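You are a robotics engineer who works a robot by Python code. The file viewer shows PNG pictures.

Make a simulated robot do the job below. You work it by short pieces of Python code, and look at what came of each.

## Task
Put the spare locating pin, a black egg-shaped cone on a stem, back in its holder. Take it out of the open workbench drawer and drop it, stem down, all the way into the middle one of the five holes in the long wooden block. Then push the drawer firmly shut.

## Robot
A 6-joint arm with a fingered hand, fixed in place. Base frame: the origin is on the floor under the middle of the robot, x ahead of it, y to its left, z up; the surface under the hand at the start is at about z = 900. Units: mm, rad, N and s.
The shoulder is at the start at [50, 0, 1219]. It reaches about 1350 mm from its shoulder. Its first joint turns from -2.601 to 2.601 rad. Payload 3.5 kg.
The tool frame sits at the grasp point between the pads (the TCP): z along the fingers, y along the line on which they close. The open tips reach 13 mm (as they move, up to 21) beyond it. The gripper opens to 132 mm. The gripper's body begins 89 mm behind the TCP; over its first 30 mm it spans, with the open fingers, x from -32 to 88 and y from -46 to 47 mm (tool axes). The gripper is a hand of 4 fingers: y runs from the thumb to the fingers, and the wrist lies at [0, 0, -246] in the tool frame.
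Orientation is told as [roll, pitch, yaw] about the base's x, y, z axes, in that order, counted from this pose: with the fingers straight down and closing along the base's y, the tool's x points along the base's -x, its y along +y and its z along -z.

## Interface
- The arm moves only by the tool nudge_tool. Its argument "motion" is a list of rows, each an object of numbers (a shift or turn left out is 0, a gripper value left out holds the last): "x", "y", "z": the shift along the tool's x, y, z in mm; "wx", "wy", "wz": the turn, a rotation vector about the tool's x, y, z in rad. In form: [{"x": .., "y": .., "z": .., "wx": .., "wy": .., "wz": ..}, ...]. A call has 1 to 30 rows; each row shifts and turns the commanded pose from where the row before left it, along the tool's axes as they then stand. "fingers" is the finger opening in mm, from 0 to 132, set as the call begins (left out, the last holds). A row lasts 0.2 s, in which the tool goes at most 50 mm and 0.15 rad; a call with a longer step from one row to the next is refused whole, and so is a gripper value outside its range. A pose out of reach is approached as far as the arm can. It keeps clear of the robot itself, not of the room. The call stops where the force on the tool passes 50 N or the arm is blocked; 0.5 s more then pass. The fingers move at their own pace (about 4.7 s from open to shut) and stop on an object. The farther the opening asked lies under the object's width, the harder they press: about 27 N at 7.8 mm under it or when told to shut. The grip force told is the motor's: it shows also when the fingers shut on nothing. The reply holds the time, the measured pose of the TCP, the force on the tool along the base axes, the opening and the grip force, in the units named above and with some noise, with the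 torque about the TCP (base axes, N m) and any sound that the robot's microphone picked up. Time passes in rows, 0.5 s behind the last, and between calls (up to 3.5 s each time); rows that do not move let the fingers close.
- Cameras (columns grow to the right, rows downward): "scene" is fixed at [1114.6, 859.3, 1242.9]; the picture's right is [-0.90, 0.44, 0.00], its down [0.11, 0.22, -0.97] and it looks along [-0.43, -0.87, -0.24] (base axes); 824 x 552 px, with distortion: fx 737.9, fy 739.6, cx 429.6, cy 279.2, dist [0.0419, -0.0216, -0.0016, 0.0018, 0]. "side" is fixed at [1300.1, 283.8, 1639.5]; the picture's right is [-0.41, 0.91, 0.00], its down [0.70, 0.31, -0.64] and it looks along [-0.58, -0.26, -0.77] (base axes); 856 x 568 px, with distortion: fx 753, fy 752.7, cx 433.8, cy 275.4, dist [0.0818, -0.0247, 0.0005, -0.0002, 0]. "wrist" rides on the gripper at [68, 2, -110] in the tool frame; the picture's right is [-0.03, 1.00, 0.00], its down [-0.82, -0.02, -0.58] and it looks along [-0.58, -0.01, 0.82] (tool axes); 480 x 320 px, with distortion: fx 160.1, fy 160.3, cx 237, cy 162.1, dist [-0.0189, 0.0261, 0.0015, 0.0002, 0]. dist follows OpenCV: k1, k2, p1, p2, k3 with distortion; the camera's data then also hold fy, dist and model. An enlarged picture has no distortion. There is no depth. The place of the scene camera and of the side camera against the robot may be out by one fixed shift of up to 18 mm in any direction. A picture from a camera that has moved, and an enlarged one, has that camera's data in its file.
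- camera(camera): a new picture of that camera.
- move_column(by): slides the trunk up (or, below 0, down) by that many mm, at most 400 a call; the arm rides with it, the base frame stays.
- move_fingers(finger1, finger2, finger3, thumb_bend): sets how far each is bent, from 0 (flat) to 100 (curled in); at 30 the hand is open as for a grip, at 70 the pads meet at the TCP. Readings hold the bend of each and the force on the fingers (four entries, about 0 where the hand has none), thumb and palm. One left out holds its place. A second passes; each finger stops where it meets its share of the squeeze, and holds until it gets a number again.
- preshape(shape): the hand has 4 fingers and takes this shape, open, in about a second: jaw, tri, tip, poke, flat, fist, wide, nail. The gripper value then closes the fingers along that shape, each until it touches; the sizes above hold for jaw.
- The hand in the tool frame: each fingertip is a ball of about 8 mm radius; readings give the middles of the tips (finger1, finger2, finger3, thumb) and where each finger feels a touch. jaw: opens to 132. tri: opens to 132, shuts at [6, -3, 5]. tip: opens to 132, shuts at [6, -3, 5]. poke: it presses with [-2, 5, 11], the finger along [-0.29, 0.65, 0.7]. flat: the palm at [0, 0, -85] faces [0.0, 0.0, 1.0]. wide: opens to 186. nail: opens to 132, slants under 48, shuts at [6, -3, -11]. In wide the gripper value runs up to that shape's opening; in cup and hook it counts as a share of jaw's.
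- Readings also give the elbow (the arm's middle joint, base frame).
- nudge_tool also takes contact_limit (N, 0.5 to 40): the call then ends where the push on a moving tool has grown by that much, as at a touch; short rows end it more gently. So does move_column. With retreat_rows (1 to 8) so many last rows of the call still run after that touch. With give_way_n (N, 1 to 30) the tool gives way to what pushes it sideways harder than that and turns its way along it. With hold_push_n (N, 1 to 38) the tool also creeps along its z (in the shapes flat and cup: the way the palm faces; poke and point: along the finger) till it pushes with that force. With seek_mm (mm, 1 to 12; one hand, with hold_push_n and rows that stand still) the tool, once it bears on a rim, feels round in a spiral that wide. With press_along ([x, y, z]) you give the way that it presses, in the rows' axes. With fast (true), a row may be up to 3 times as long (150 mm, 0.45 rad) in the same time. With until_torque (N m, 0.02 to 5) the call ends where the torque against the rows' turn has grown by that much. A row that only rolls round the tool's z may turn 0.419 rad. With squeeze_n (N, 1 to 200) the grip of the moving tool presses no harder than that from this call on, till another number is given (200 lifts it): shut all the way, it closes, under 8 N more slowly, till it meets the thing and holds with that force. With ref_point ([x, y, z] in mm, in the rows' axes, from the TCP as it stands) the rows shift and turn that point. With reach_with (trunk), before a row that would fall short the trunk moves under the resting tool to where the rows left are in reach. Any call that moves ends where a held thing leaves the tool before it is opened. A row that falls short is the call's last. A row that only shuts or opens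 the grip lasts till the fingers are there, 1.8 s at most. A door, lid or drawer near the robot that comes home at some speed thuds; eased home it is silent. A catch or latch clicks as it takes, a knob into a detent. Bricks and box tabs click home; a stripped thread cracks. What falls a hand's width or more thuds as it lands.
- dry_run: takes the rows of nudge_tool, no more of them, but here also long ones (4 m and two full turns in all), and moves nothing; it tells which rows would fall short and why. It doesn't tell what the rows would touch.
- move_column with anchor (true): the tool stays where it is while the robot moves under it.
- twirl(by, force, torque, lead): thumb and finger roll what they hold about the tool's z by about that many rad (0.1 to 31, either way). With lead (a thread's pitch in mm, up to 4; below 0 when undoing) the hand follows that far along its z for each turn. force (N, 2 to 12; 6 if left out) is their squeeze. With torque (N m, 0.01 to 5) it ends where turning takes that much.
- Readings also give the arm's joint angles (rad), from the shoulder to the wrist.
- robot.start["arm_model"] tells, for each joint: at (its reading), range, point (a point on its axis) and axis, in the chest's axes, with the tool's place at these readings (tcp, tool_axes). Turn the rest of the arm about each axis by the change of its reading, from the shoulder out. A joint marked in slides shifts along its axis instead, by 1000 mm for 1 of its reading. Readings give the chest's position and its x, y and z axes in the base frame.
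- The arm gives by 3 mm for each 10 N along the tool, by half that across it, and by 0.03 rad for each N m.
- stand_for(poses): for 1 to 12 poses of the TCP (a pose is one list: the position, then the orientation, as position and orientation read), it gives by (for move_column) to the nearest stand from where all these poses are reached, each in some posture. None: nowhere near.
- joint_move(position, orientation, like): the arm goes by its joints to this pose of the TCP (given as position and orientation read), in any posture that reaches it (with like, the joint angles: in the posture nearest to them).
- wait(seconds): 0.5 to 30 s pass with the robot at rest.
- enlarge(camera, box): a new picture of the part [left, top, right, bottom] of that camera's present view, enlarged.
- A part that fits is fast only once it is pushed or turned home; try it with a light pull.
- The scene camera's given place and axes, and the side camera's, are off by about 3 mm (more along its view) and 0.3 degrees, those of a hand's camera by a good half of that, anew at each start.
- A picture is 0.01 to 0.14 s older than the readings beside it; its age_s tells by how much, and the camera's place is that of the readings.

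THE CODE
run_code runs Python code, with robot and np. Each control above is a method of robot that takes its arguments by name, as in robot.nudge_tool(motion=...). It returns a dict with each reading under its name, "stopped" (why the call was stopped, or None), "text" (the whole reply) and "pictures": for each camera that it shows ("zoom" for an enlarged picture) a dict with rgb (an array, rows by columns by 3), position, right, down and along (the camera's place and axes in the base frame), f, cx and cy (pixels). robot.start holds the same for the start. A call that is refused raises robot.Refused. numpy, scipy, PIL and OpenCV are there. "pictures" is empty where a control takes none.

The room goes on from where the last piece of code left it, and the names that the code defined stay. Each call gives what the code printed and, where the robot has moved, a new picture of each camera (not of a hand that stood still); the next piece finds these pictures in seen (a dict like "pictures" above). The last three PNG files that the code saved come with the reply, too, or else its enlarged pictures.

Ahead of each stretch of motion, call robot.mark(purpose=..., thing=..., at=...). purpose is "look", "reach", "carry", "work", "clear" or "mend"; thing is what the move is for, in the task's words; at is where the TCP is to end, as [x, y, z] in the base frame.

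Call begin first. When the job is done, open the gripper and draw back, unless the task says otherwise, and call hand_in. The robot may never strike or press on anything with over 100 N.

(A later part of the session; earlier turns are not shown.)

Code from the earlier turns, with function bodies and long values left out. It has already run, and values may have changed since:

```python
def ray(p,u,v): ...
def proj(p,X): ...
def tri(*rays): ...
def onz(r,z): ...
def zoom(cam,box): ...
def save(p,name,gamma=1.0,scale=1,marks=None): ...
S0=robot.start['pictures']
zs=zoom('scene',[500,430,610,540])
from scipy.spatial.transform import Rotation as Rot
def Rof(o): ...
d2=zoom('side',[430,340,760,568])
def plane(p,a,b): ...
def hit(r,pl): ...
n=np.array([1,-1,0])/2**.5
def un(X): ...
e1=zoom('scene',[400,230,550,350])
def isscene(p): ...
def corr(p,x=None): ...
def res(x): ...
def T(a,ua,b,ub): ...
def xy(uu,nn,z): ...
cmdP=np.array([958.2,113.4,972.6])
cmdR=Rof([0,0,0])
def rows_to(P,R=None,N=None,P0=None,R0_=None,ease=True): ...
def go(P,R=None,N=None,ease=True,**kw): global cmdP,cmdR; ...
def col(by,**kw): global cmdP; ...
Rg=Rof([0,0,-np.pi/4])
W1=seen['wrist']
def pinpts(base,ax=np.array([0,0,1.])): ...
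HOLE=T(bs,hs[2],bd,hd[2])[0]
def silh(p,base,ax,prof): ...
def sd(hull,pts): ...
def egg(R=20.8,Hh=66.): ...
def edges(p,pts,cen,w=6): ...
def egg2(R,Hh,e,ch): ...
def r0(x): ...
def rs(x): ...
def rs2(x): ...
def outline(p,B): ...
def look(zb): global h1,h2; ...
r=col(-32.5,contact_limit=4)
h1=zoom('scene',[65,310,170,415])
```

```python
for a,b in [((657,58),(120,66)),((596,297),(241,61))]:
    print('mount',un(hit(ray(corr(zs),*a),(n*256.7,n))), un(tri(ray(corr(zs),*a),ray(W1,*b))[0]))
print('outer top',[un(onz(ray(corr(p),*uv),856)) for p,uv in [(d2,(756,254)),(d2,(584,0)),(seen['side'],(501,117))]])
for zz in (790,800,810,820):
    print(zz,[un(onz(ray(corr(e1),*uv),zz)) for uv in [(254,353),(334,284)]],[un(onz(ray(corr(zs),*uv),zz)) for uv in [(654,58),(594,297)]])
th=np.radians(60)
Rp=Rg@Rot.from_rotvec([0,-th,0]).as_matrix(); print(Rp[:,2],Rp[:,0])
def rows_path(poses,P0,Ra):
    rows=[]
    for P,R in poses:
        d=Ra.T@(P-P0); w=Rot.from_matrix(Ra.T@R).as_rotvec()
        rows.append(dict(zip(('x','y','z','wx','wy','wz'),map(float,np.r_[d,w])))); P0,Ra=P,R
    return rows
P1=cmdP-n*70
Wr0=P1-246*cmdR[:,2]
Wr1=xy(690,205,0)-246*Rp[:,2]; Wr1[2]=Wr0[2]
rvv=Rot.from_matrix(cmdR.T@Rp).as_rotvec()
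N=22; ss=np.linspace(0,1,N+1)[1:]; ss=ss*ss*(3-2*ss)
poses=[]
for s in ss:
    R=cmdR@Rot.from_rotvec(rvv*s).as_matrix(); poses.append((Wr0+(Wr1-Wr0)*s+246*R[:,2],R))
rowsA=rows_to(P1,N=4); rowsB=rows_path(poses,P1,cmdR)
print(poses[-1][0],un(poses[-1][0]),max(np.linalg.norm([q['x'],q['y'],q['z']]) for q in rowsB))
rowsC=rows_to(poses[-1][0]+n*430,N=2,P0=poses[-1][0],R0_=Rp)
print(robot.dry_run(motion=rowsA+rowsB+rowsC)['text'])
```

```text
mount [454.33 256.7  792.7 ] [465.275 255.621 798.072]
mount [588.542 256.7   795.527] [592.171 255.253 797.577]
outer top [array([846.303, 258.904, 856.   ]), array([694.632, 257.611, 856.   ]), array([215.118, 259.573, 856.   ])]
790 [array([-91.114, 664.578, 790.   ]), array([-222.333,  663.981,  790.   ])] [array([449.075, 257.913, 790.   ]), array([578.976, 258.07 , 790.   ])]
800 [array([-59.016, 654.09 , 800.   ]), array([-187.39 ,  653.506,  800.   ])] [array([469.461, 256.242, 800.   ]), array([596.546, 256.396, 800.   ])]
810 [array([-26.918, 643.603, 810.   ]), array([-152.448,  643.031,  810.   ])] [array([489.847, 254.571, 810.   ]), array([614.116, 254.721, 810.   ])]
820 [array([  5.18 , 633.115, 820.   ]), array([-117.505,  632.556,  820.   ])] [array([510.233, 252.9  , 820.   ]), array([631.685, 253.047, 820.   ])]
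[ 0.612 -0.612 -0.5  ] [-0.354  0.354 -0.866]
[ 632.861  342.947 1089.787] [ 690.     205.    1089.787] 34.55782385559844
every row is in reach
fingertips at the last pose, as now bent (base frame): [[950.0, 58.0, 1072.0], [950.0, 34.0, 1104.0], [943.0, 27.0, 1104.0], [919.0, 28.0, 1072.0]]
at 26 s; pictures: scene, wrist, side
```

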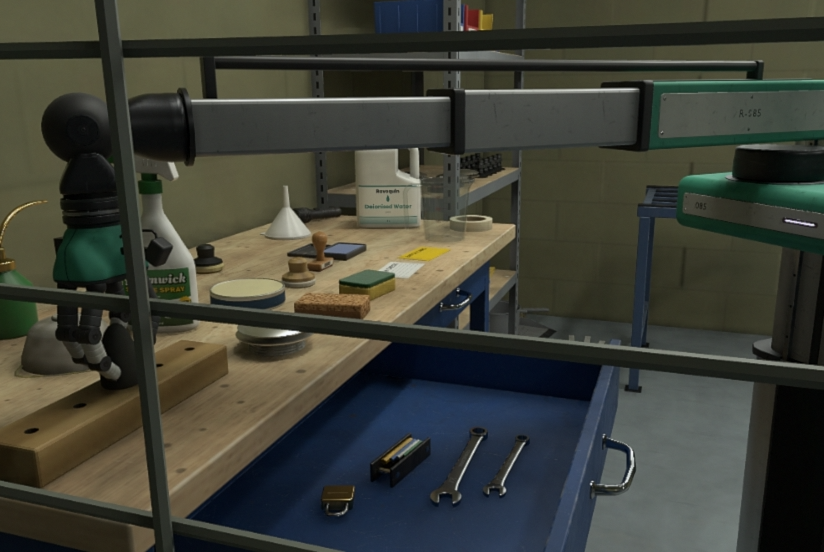

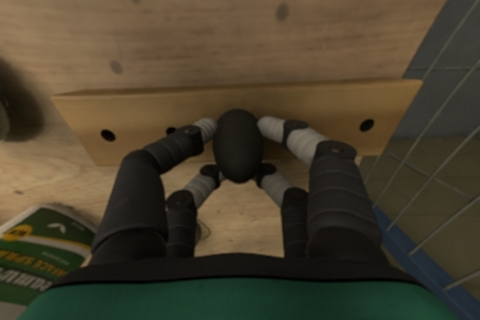

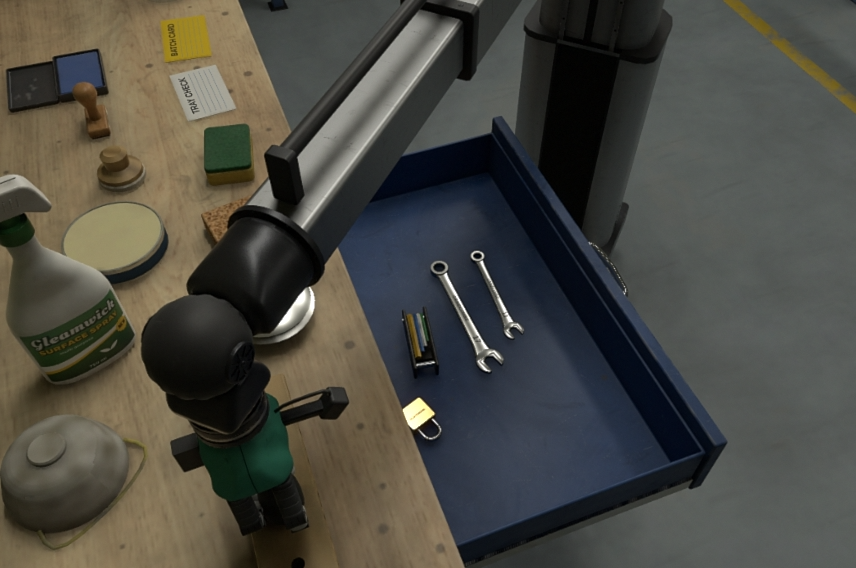

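```python
X,e=T(S0['scene'],(672,310),S0['side'],(494,40)); print('chest corner',X,e,onz(ray(corr(S0['side']),678,86),X[2]))
robot.mark(purpose='clear',thing='spare locating pin',at=P1.tolist())
r=robot.nudge_tool(motion=[{}]*9+rows_to(P1,N=5),fingers=66); cmdP=P1.copy(); print(r['text'])
h1=zoom('scene',[65,310,170,415]); h2=zoom('side',[215,435,345,540]); B=np.array([HOLE[0],HOLE[1],940.6])
save(h1,'a.png',0.55,marks=outline(corr(h1),B)); save(h2,'b.png',0.55,marks=outline(corr(h2),B))
```

```text
chest corner [ 137.473 -122.349  856.848] [1.15, 1.15] [138.295 214.997 856.848]
time: 29.9
position: [1037.0, 64.7, 967.6]
orientation: [0.02, 0.039, -0.79]
contact_force: [0.5, 0.0, -0.3]
moment: [-0.02, -0.01, -0.01]
gripper_width: 65.7
finger_force: 0.1
shape: jaw
bend: [50.0, 50.0, 50.0, 49.0]
finger forces: [0.0, 0.0, 0.0, 0.0, 0.1, 0.1]
fingertips: [[18.2, 40.9, 4.8], [-17.8, 40.8, 4.2], [-18.5, -41.1, 4.8], [19.3, -40.5, 4.2]]
joint angles: [-0.056, 0.0, 0.244, 0.267, 0.044, -1.583, -0.726]
elbow: [939.3, 49.3, 1211.1]
joints allow a turn about the tool's z of: [3.665, -2.269]
trunk travel left (down, up): [-878.0, 92.0]
chest position: [0.4, 0.4, 1214.3]
chest axes: [[1.0, 0.0, 0.0001], [0.0, 1.0, 0.0], [-0.0001, 0.0, 1.0]]
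at 30 s; pictures: scene, wrist, side, a.png, b.png
```

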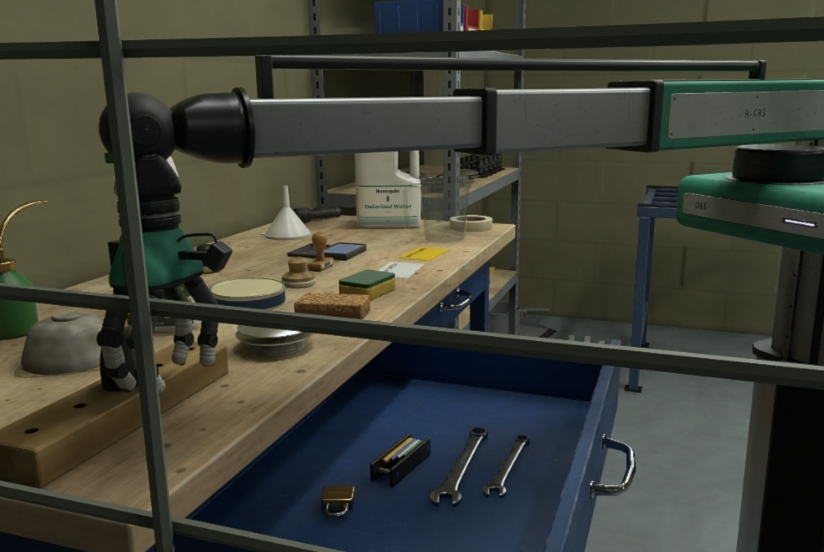

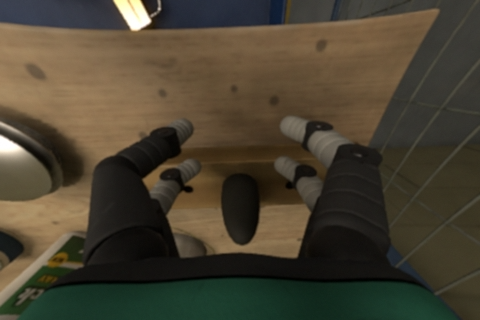

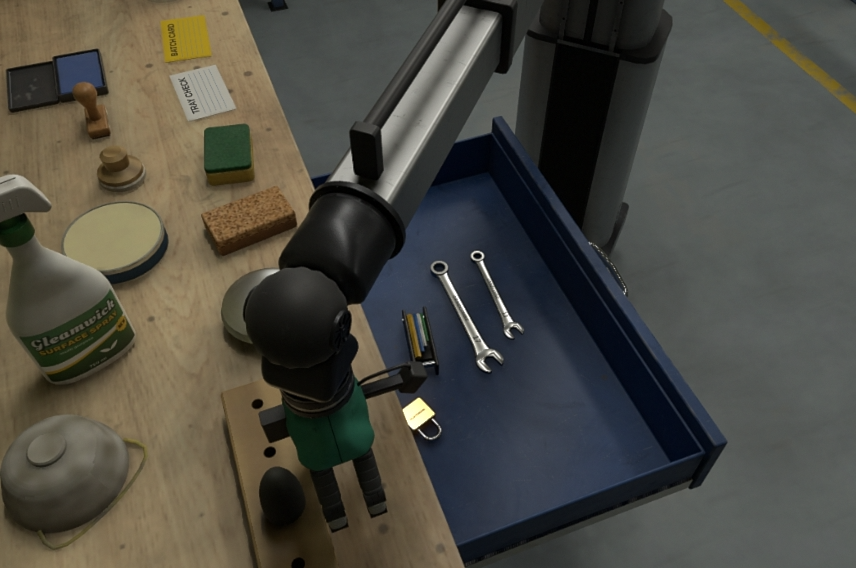

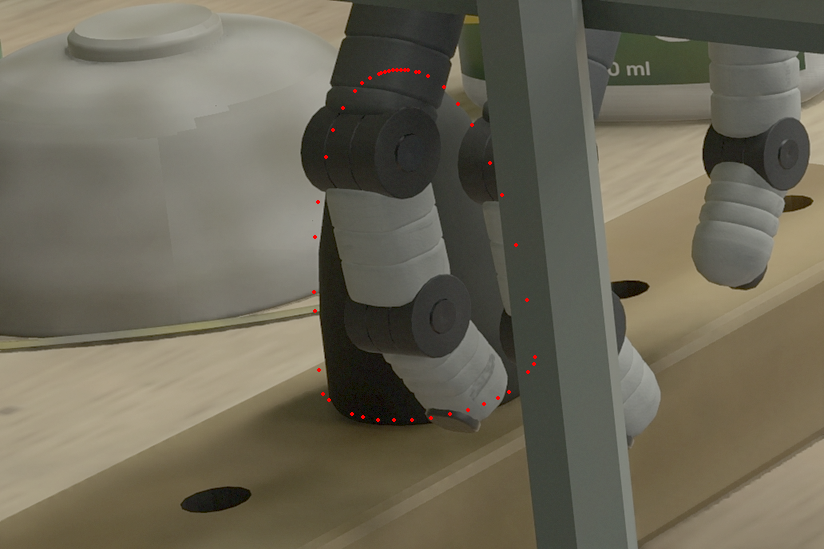

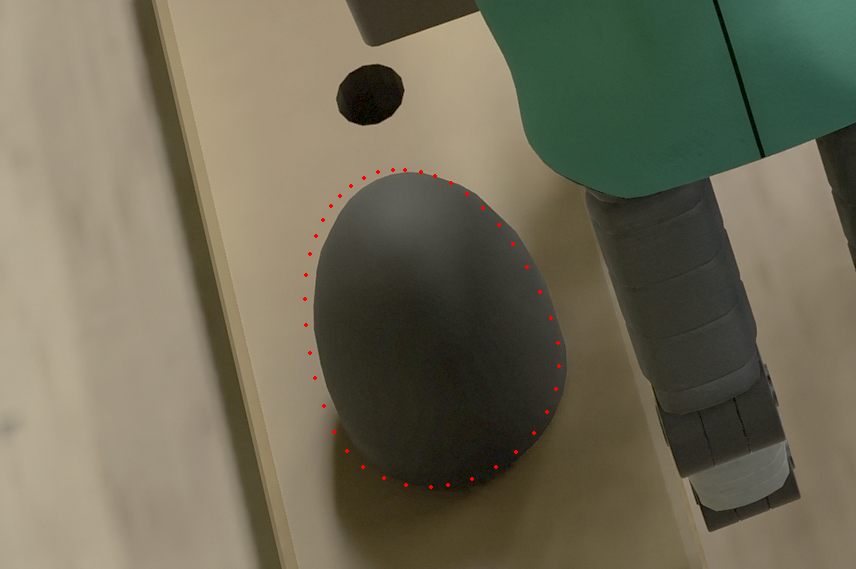

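```python
Wr0=cmdP-246*cmdR[:,2]
Wr1=xy(680,214,0)-246*Rp[:,2]; Wr1[2]=Wr0[2]
poses=[]
for s in ss:
    R=cmdR@Rot.from_rotvec(rvv*s).as_matrix(); poses.append((Wr0+(Wr1-Wr0)*s+246*R[:,2],R))
robot.mark(purpose='reach',thing='workbench drawer',at=xy(680,214,785).tolist())
r=robot.nudge_tool(motion=rows_path(poses,cmdP,cmdR),fingers=0,squeeze_n=200); cmdP,cmdR=poses[-1]
print(r['text'],un(r['position']))
if r['stopped'] is None and np.linalg.norm(np.array(r['position'])-cmdP)<6:
    r=col(785-cmdP[2]); print(r['text'],un(r['position']))
```

```text
time: 34.7
position: [632.3, 330.7, 1090.8]
orientation: [0.0, -1.047, -0.783]
contact_force: [0.1, -0.3, 1.3]
moment: [-0.03, 0.01, -0.06]
gripper_width: 0.0
finger_force: 3.0
shape: jaw
bend: [70.0, 71.0, 70.0, 70.0]
finger forces: [0.0, 0.0, 0.1, 0.0, 0.0, 0.0]
fingertips: [[17.6, 7.0, 4.6], [-17.6, 5.2, 5.1], [-17.9, -8.5, 4.7], [19.0, -5.3, 3.8]]
joint angles: [-0.84, 0.0, 0.073, 0.093, -1.045, -1.616, 0.026]
elbow: [416.2, 406.3, 1212.5]
joints allow a turn about the tool's z of: [2.967, -2.967]
trunk travel left (down, up): [-878.0, 92.0]
chest position: [0.5, 0.4, 1214.4]
chest axes: [[1.0, 0.0, 0.0], [0.0, 1.0, 0.0], [0.0, 0.0, 1.0]] [ 680.944  213.263 1090.8  ]
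time: 38.4
position: [632.4, 329.8, 785.5]
orientation: [-0.002, -1.049, -0.783]
contact_force: [0.0, 0.1, 0.1]
moment: [-0.01, 0.0, 0.03]
gripper_width: 0.0
finger_force: 3.2
shape: jaw
bend: [70.0, 71.0, 70.0, 70.0]
finger forces: [0.1, 0.0, 0.1, 0.0, 0.1, 0.1]
fingertips: [[17.7, 7.9, 4.8], [-17.4, 5.5, 3.6], [-18.0, -8.2, 3.6], [18.9, -5.9, 4.3]]
joint angles: [-0.84, 0.0, 0.073, 0.093, -1.047, -1.616, 0.024]
elbow: [413.9, 405.4, 910.4]
trunk travel left (down, up): [-574.0, 396.0]
chest position: [-0.8, 0.0, 907.7]
chest axes: [[1.0, 0.0, 0.0], [0.0, 1.0, -0.0001], [0.0, 0.0001, 1.0]] [680.378 213.971 785.5  ]
at 38 s; pictures: scene, wrist, side
```

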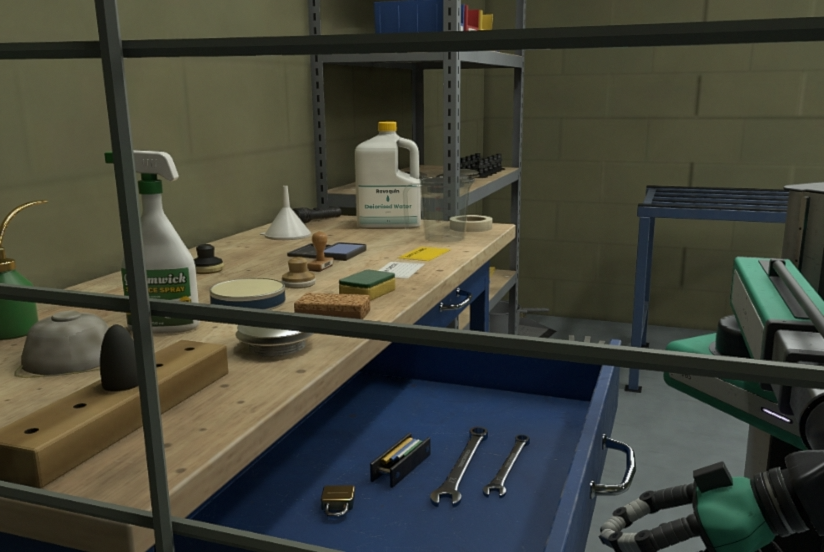

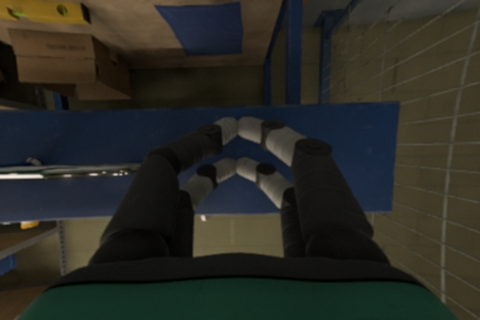

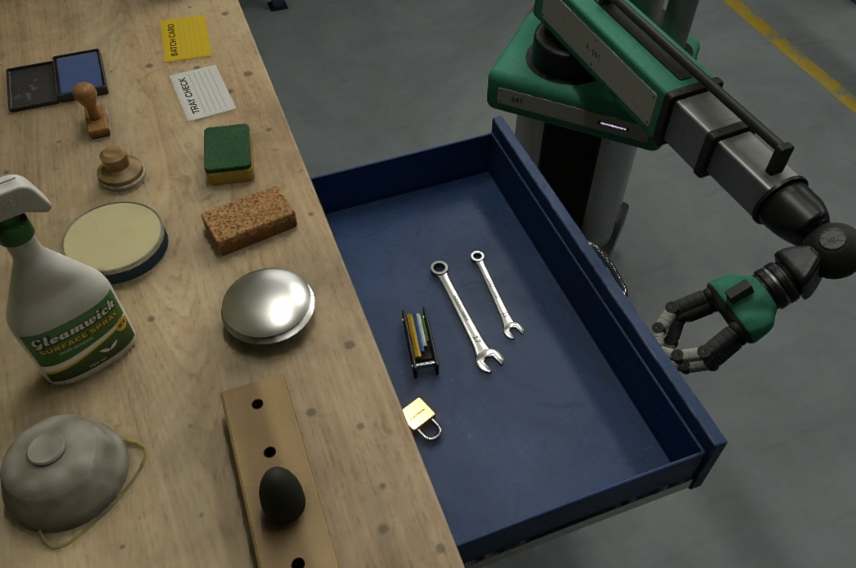

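```python
def push(steps,**kw):
    global cmdP
    d=cmdR.T@n
    r=robot.nudge_tool(motion=[dict(zip('xyz',map(float,d*s))) for s in steps],**kw); cmdP=cmdP+n*sum(steps); return r
robot.mark(purpose='work',thing='workbench drawer',at=xy(680,636,785).tolist())
steps=[5,6,6,6,6,8,11,14]+[17]*15+[14,10,6]; print(sum(steps),len(steps))
r=push(steps); print(r['text'],un(r['position']),un(r['contact_force']))
h1=zoom('scene',[180,360,480,552]); save(h1,'a.png',0.55)
```

```text
347 26
time: 43.9
position: [877.5, 84.8, 787.0]
orientation: [0.0, -1.045, -0.783]
contact_force: [-1.5, 1.3, -1.6]
moment: [0.01, -0.01, 0.01]
gripper_width: 0.0
finger_force: 3.0
shape: jaw
bend: [70.0, 72.0, 70.0, 70.0]
finger forces: [0.0, 0.0, 0.0, 0.0, 0.0, 0.0]
fingertips: [[17.7, 7.9, 4.8], [-17.4, 5.5, 3.6], [-18.0, -8.2, 3.6], [18.8, -4.5, 5.4]]
joint angles: [-0.337, 0.0, 0.11, 0.127, -1.0, -1.183, -0.239]
elbow: [630.1, 206.9, 907.3]
joints allow a turn about the tool's z of: [3.142, -2.618]
trunk travel left (down, up): [-574.0, 396.0]
chest position: [-0.8, 0.1, 908.1]
chest axes: [[1.0, 0.0, 0.0], [0.0, 1.0, -0.0001], [0.0, 0.0001, 1.0]] [680.449 560.524 787.   ] [-0.141 -1.98  -1.6  ]
at 44 s; pictures: scene, wrist, side, a.png
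```

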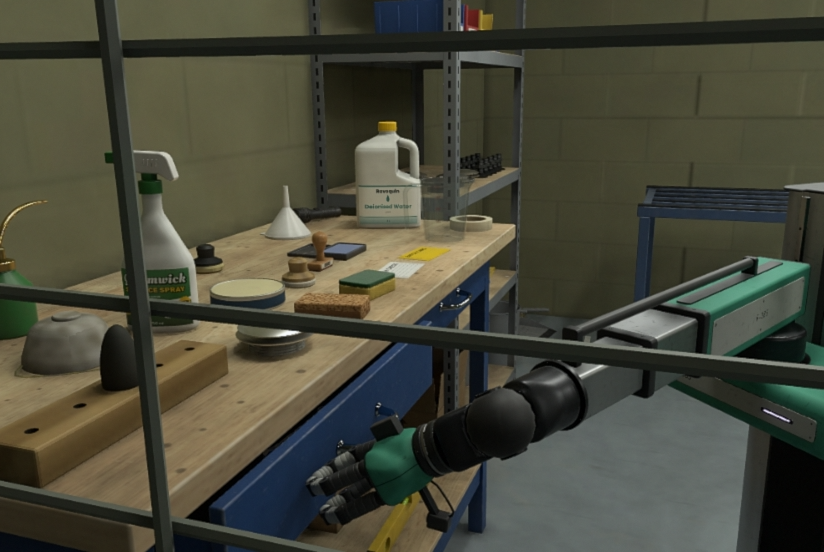

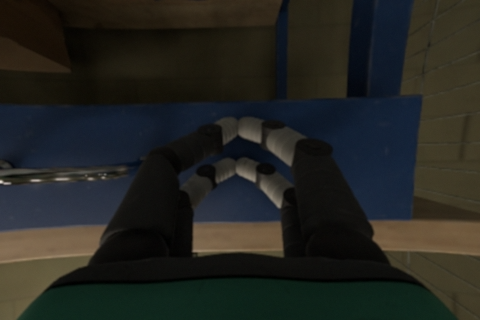

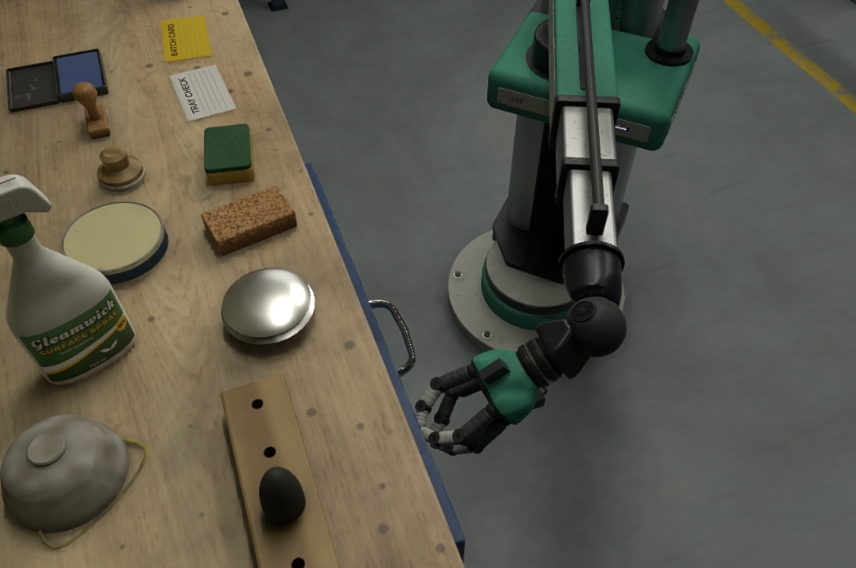

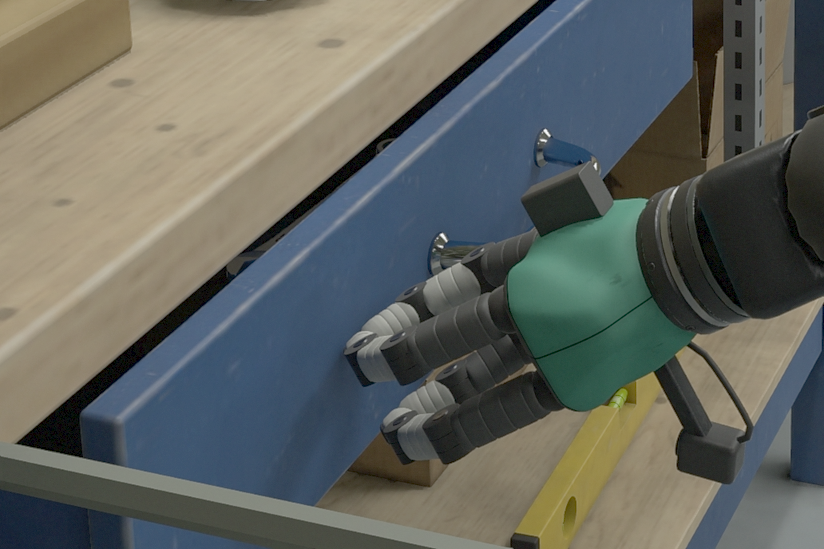

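```python
r=push([5]*12+[3]*10,contact_limit=22); print(r['text'],un(r['position']),un(r['contact_force']))
h1=zoom('scene',[100,330,480,552]); save(h1,'a.png',0.5)
```

```text
time: 48.7
position: [928.3, 33.2, 785.4]
orientation: [-0.002, -1.047, -0.784]
contact_force: [-4.0, 3.2, 1.2]
moment: [-0.06, -0.06, 0.01]
gripper_width: 0.0
finger_force: 2.9
shape: jaw
bend: [70.0, 72.0, 70.0, 70.0]
finger forces: [0.0, 0.0, 5.4, 0.0, 0.0, 0.1]
fingertips: [[17.7, 7.9, 4.8], [-17.7, 3.8, 4.1], [-18.0, -8.2, 3.6], [18.8, -4.5, 5.4]]
touch: [-, -, [-21.2, -4.9, 8.7], -]
joint angles: [-0.248, 0.0, 0.127, 0.143, -0.979, -1.11, -0.291]
elbow: [683.0, 161.3, 909.2]
joints allow a turn about the tool's z of: [3.142, -2.618]
trunk travel left (down, up): [-574.0, 396.0]
chest position: [-1.1, 0.2, 908.2]
chest axes: [[1.0, 0.0, 0.0004], [0.0, 1.0, -0.0002], [-0.0004, 0.0002, 1.0]]
heard: click
stopped in row 21: the force on the tool changed by as much as was asked; the commanded pose now lies on the row's line, as far along as the tool got [679.883 632.931 785.4  ] [-0.566 -5.091  1.2  ]
at 49 s; pictures: scene, wrist, side, a.png
```

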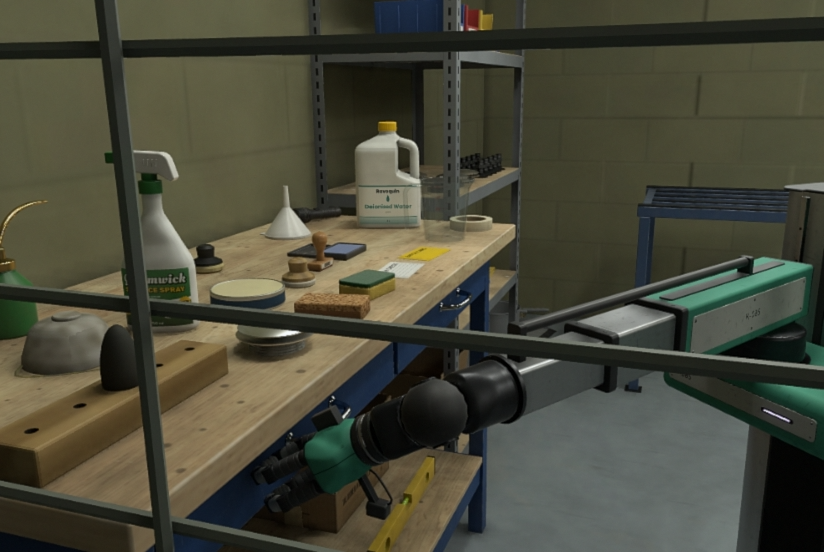

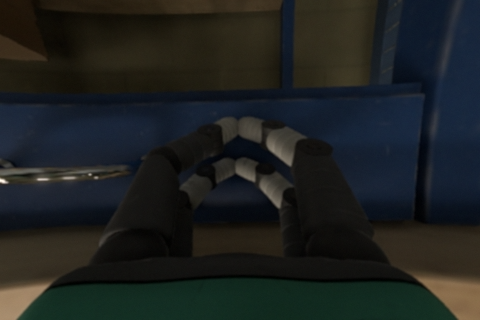

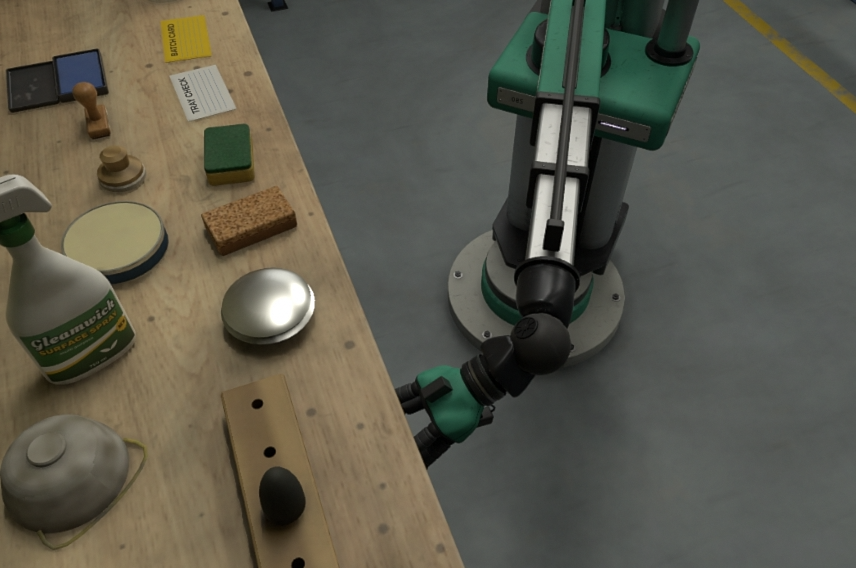

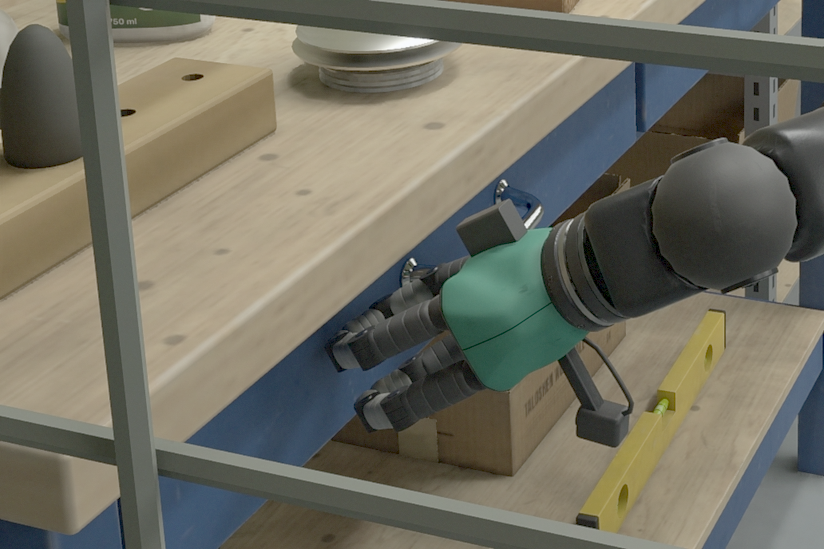

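```python
print([un(onz(ray(corr(h1),*uv),797)) for uv in [(500,193),(407,272)]],[un(onz(ray(corr(e1),*uv),797)) for uv in [(254,353),(334,284)]])
k1=zoom('scene',[355,325,445,390]); k2=zoom('scene',[110,480,220,552]); k3=zoom('wrist',[340,60,480,240])
save(k1,'a.png',0.45); save(k2,'b.png',0.45); save(k3,'c.png',0.45,scale=2)
```

```text
[array([459.951, 658.675, 797.   ]), array([586.701, 660.184, 797.   ])] [array([-68.645, 657.237, 797.   ]), array([-197.873,  656.649,  797.   ])]
at 49 s; pictures: a.png, b.png, c.png
```

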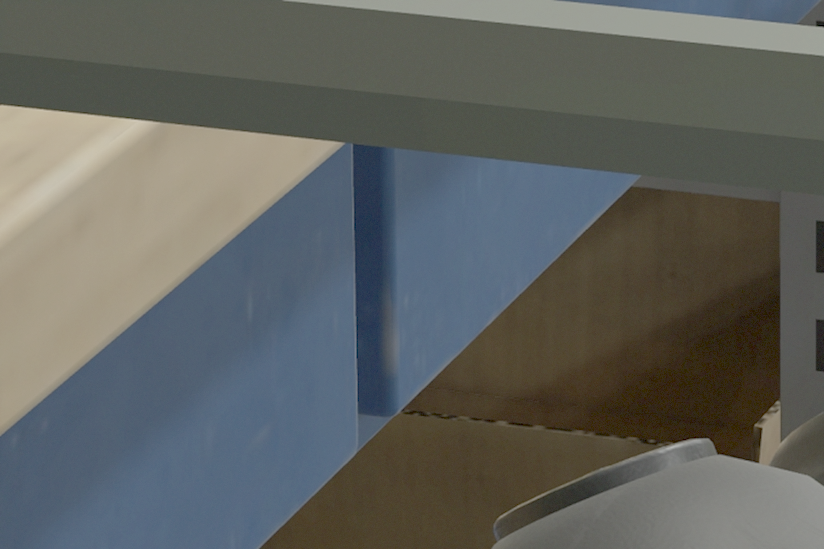

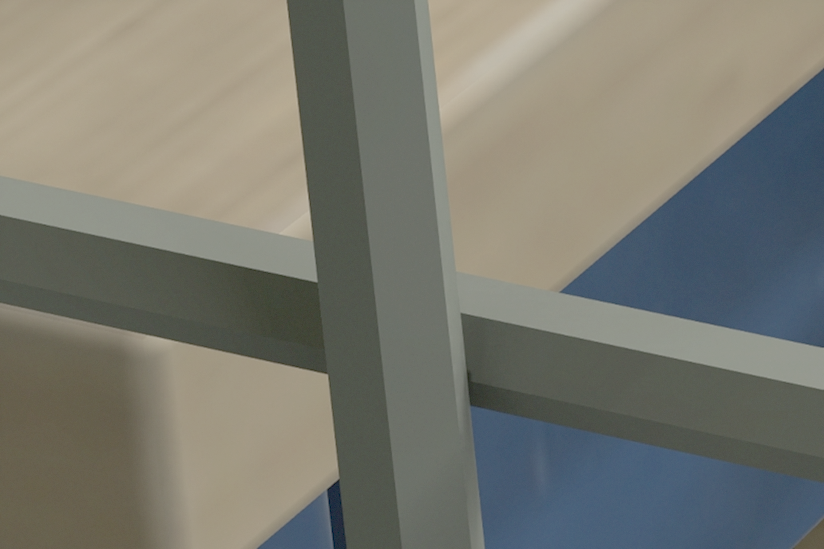

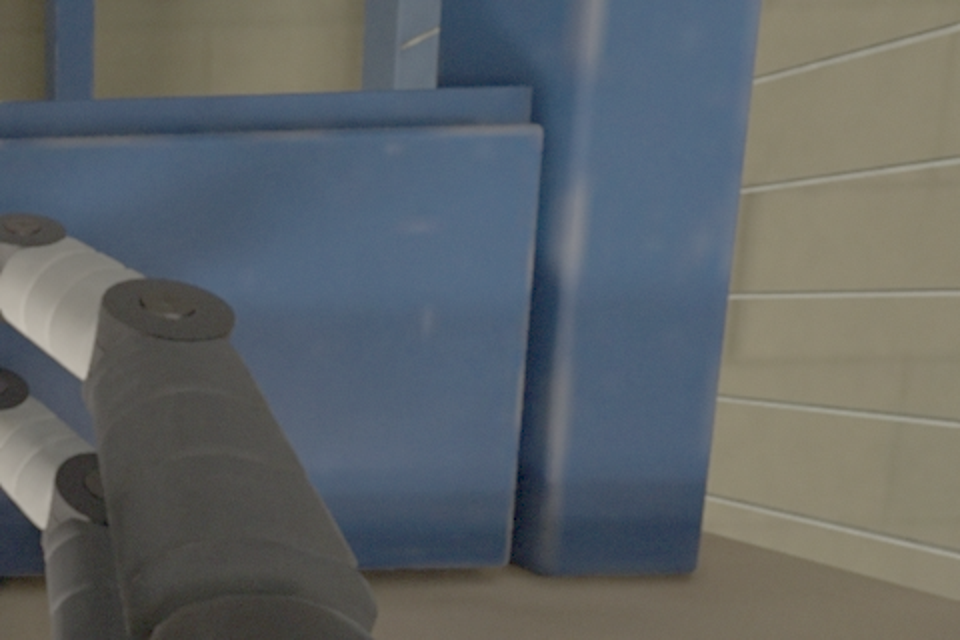

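```python
cmdP=xy(680,633,785)
robot.mark(purpose='clear',thing='workbench drawer',at=xy(680,463,785).tolist())
r=go(xy(680,463,785),N=12,fingers=80); print(r['text'])
k0=zoom('scene',[100,330,480,552]); k1=zoom('scene',[355,325,445,390]); k2=zoom('scene',[0,300,240,470])
save(k0,'a.png',0.5); save(k1,'b.png',0.45); save(k2,'c.png',0.6)
```

```text
time: 51.4
position: [809.7, 151.7, 786.3]
orientation: [-0.001, -1.046, -0.783]
contact_force: [0.8, 0.0, -0.6]
moment: [-0.05, -0.01, -0.01]
gripper_width: 81.3
finger_force: 0.0
shape: jaw
bend: [46.0, 46.0, 46.0, 45.0]
finger forces: [0.0, 0.1, 0.1, 0.0, 0.1, 0.0]
fingertips: [[18.1, 47.9, 6.4], [-17.5, 48.3, 4.6], [-17.4, -47.8, 5.6], [19.0, -47.8, 5.4]]
joint angles: [-0.463, 0.0, 0.093, 0.108, -1.025, -1.292, -0.168]
elbow: [571.9, 260.1, 906.9]
joints allow a turn about the tool's z of: [3.142, -2.793]
trunk travel left (down, up): [-574.0, 396.0]
chest position: [-0.8, 0.0, 908.1]
chest axes: [[1.0, 0.0, 0.0], [0.0, 1.0, 0.0], [0.0, 0.0, 1.0]]
at 51 s; pictures: scene, wrist, side, a.png, b.png, c.png
```

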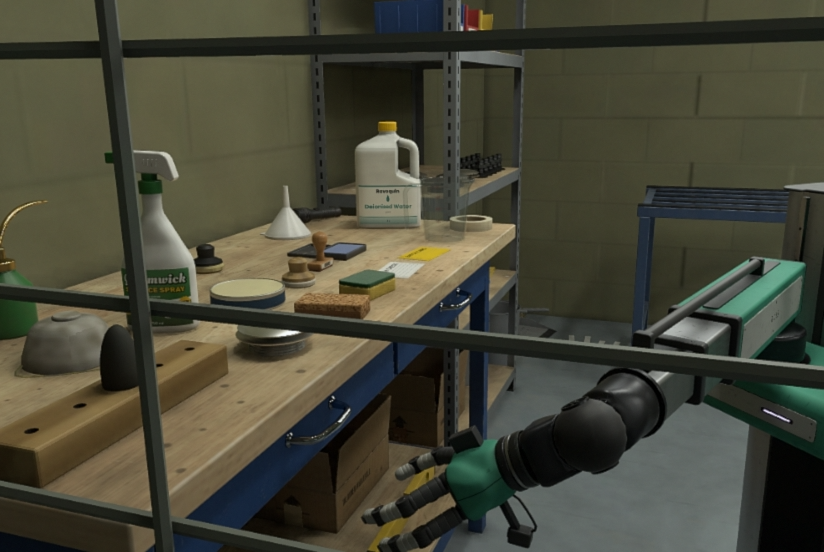

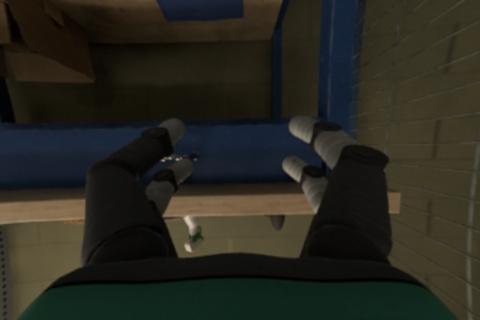

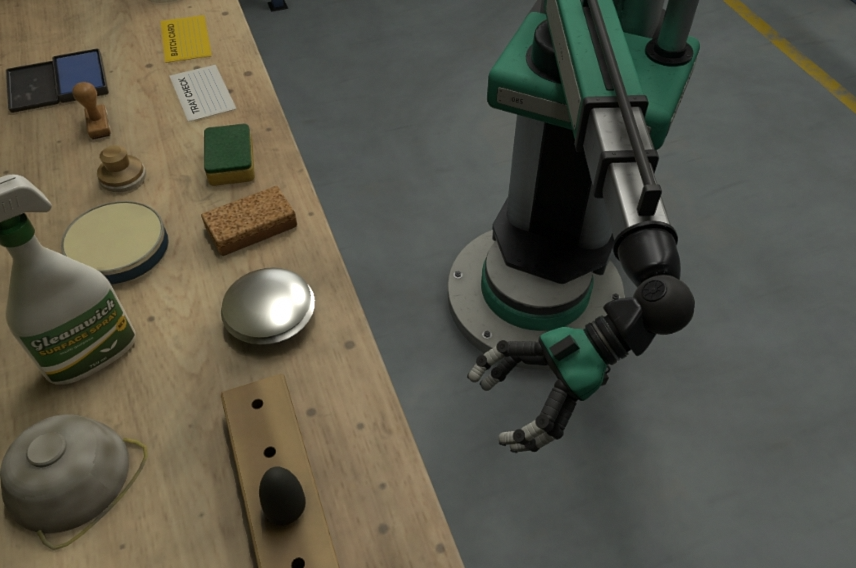

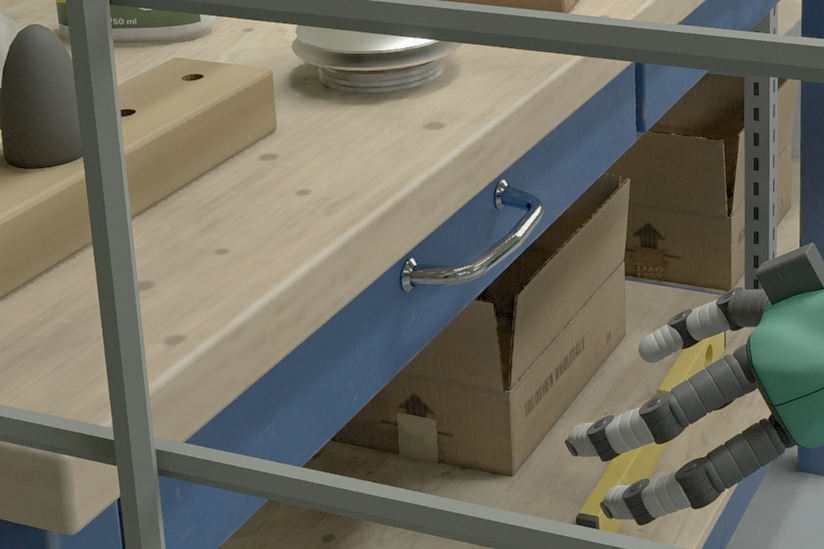

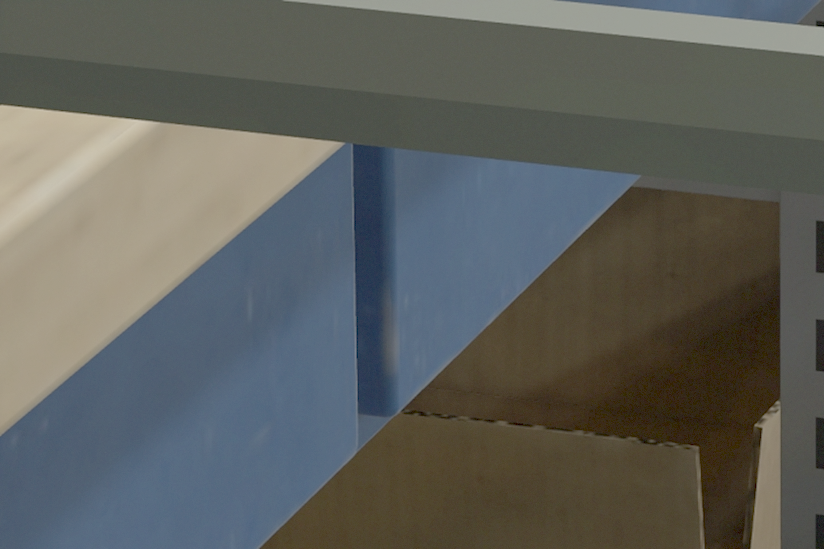

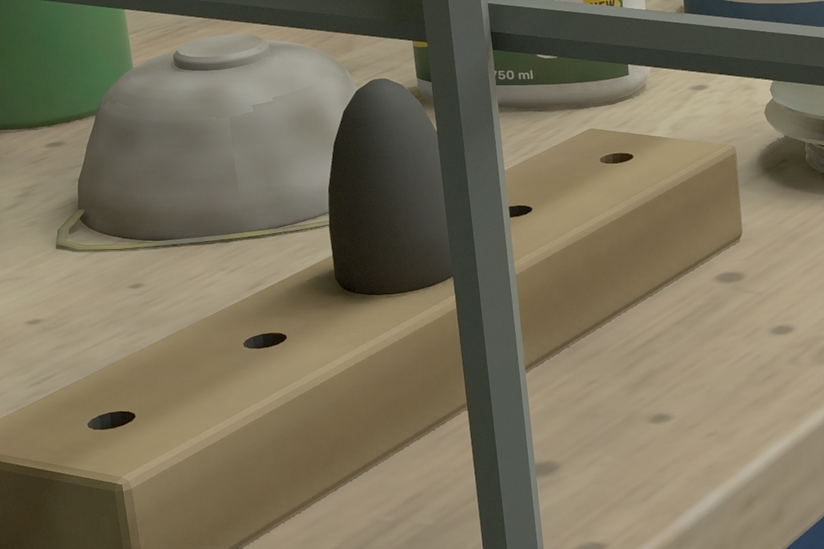

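Request:
hand_in()

```text
Handed in.
```

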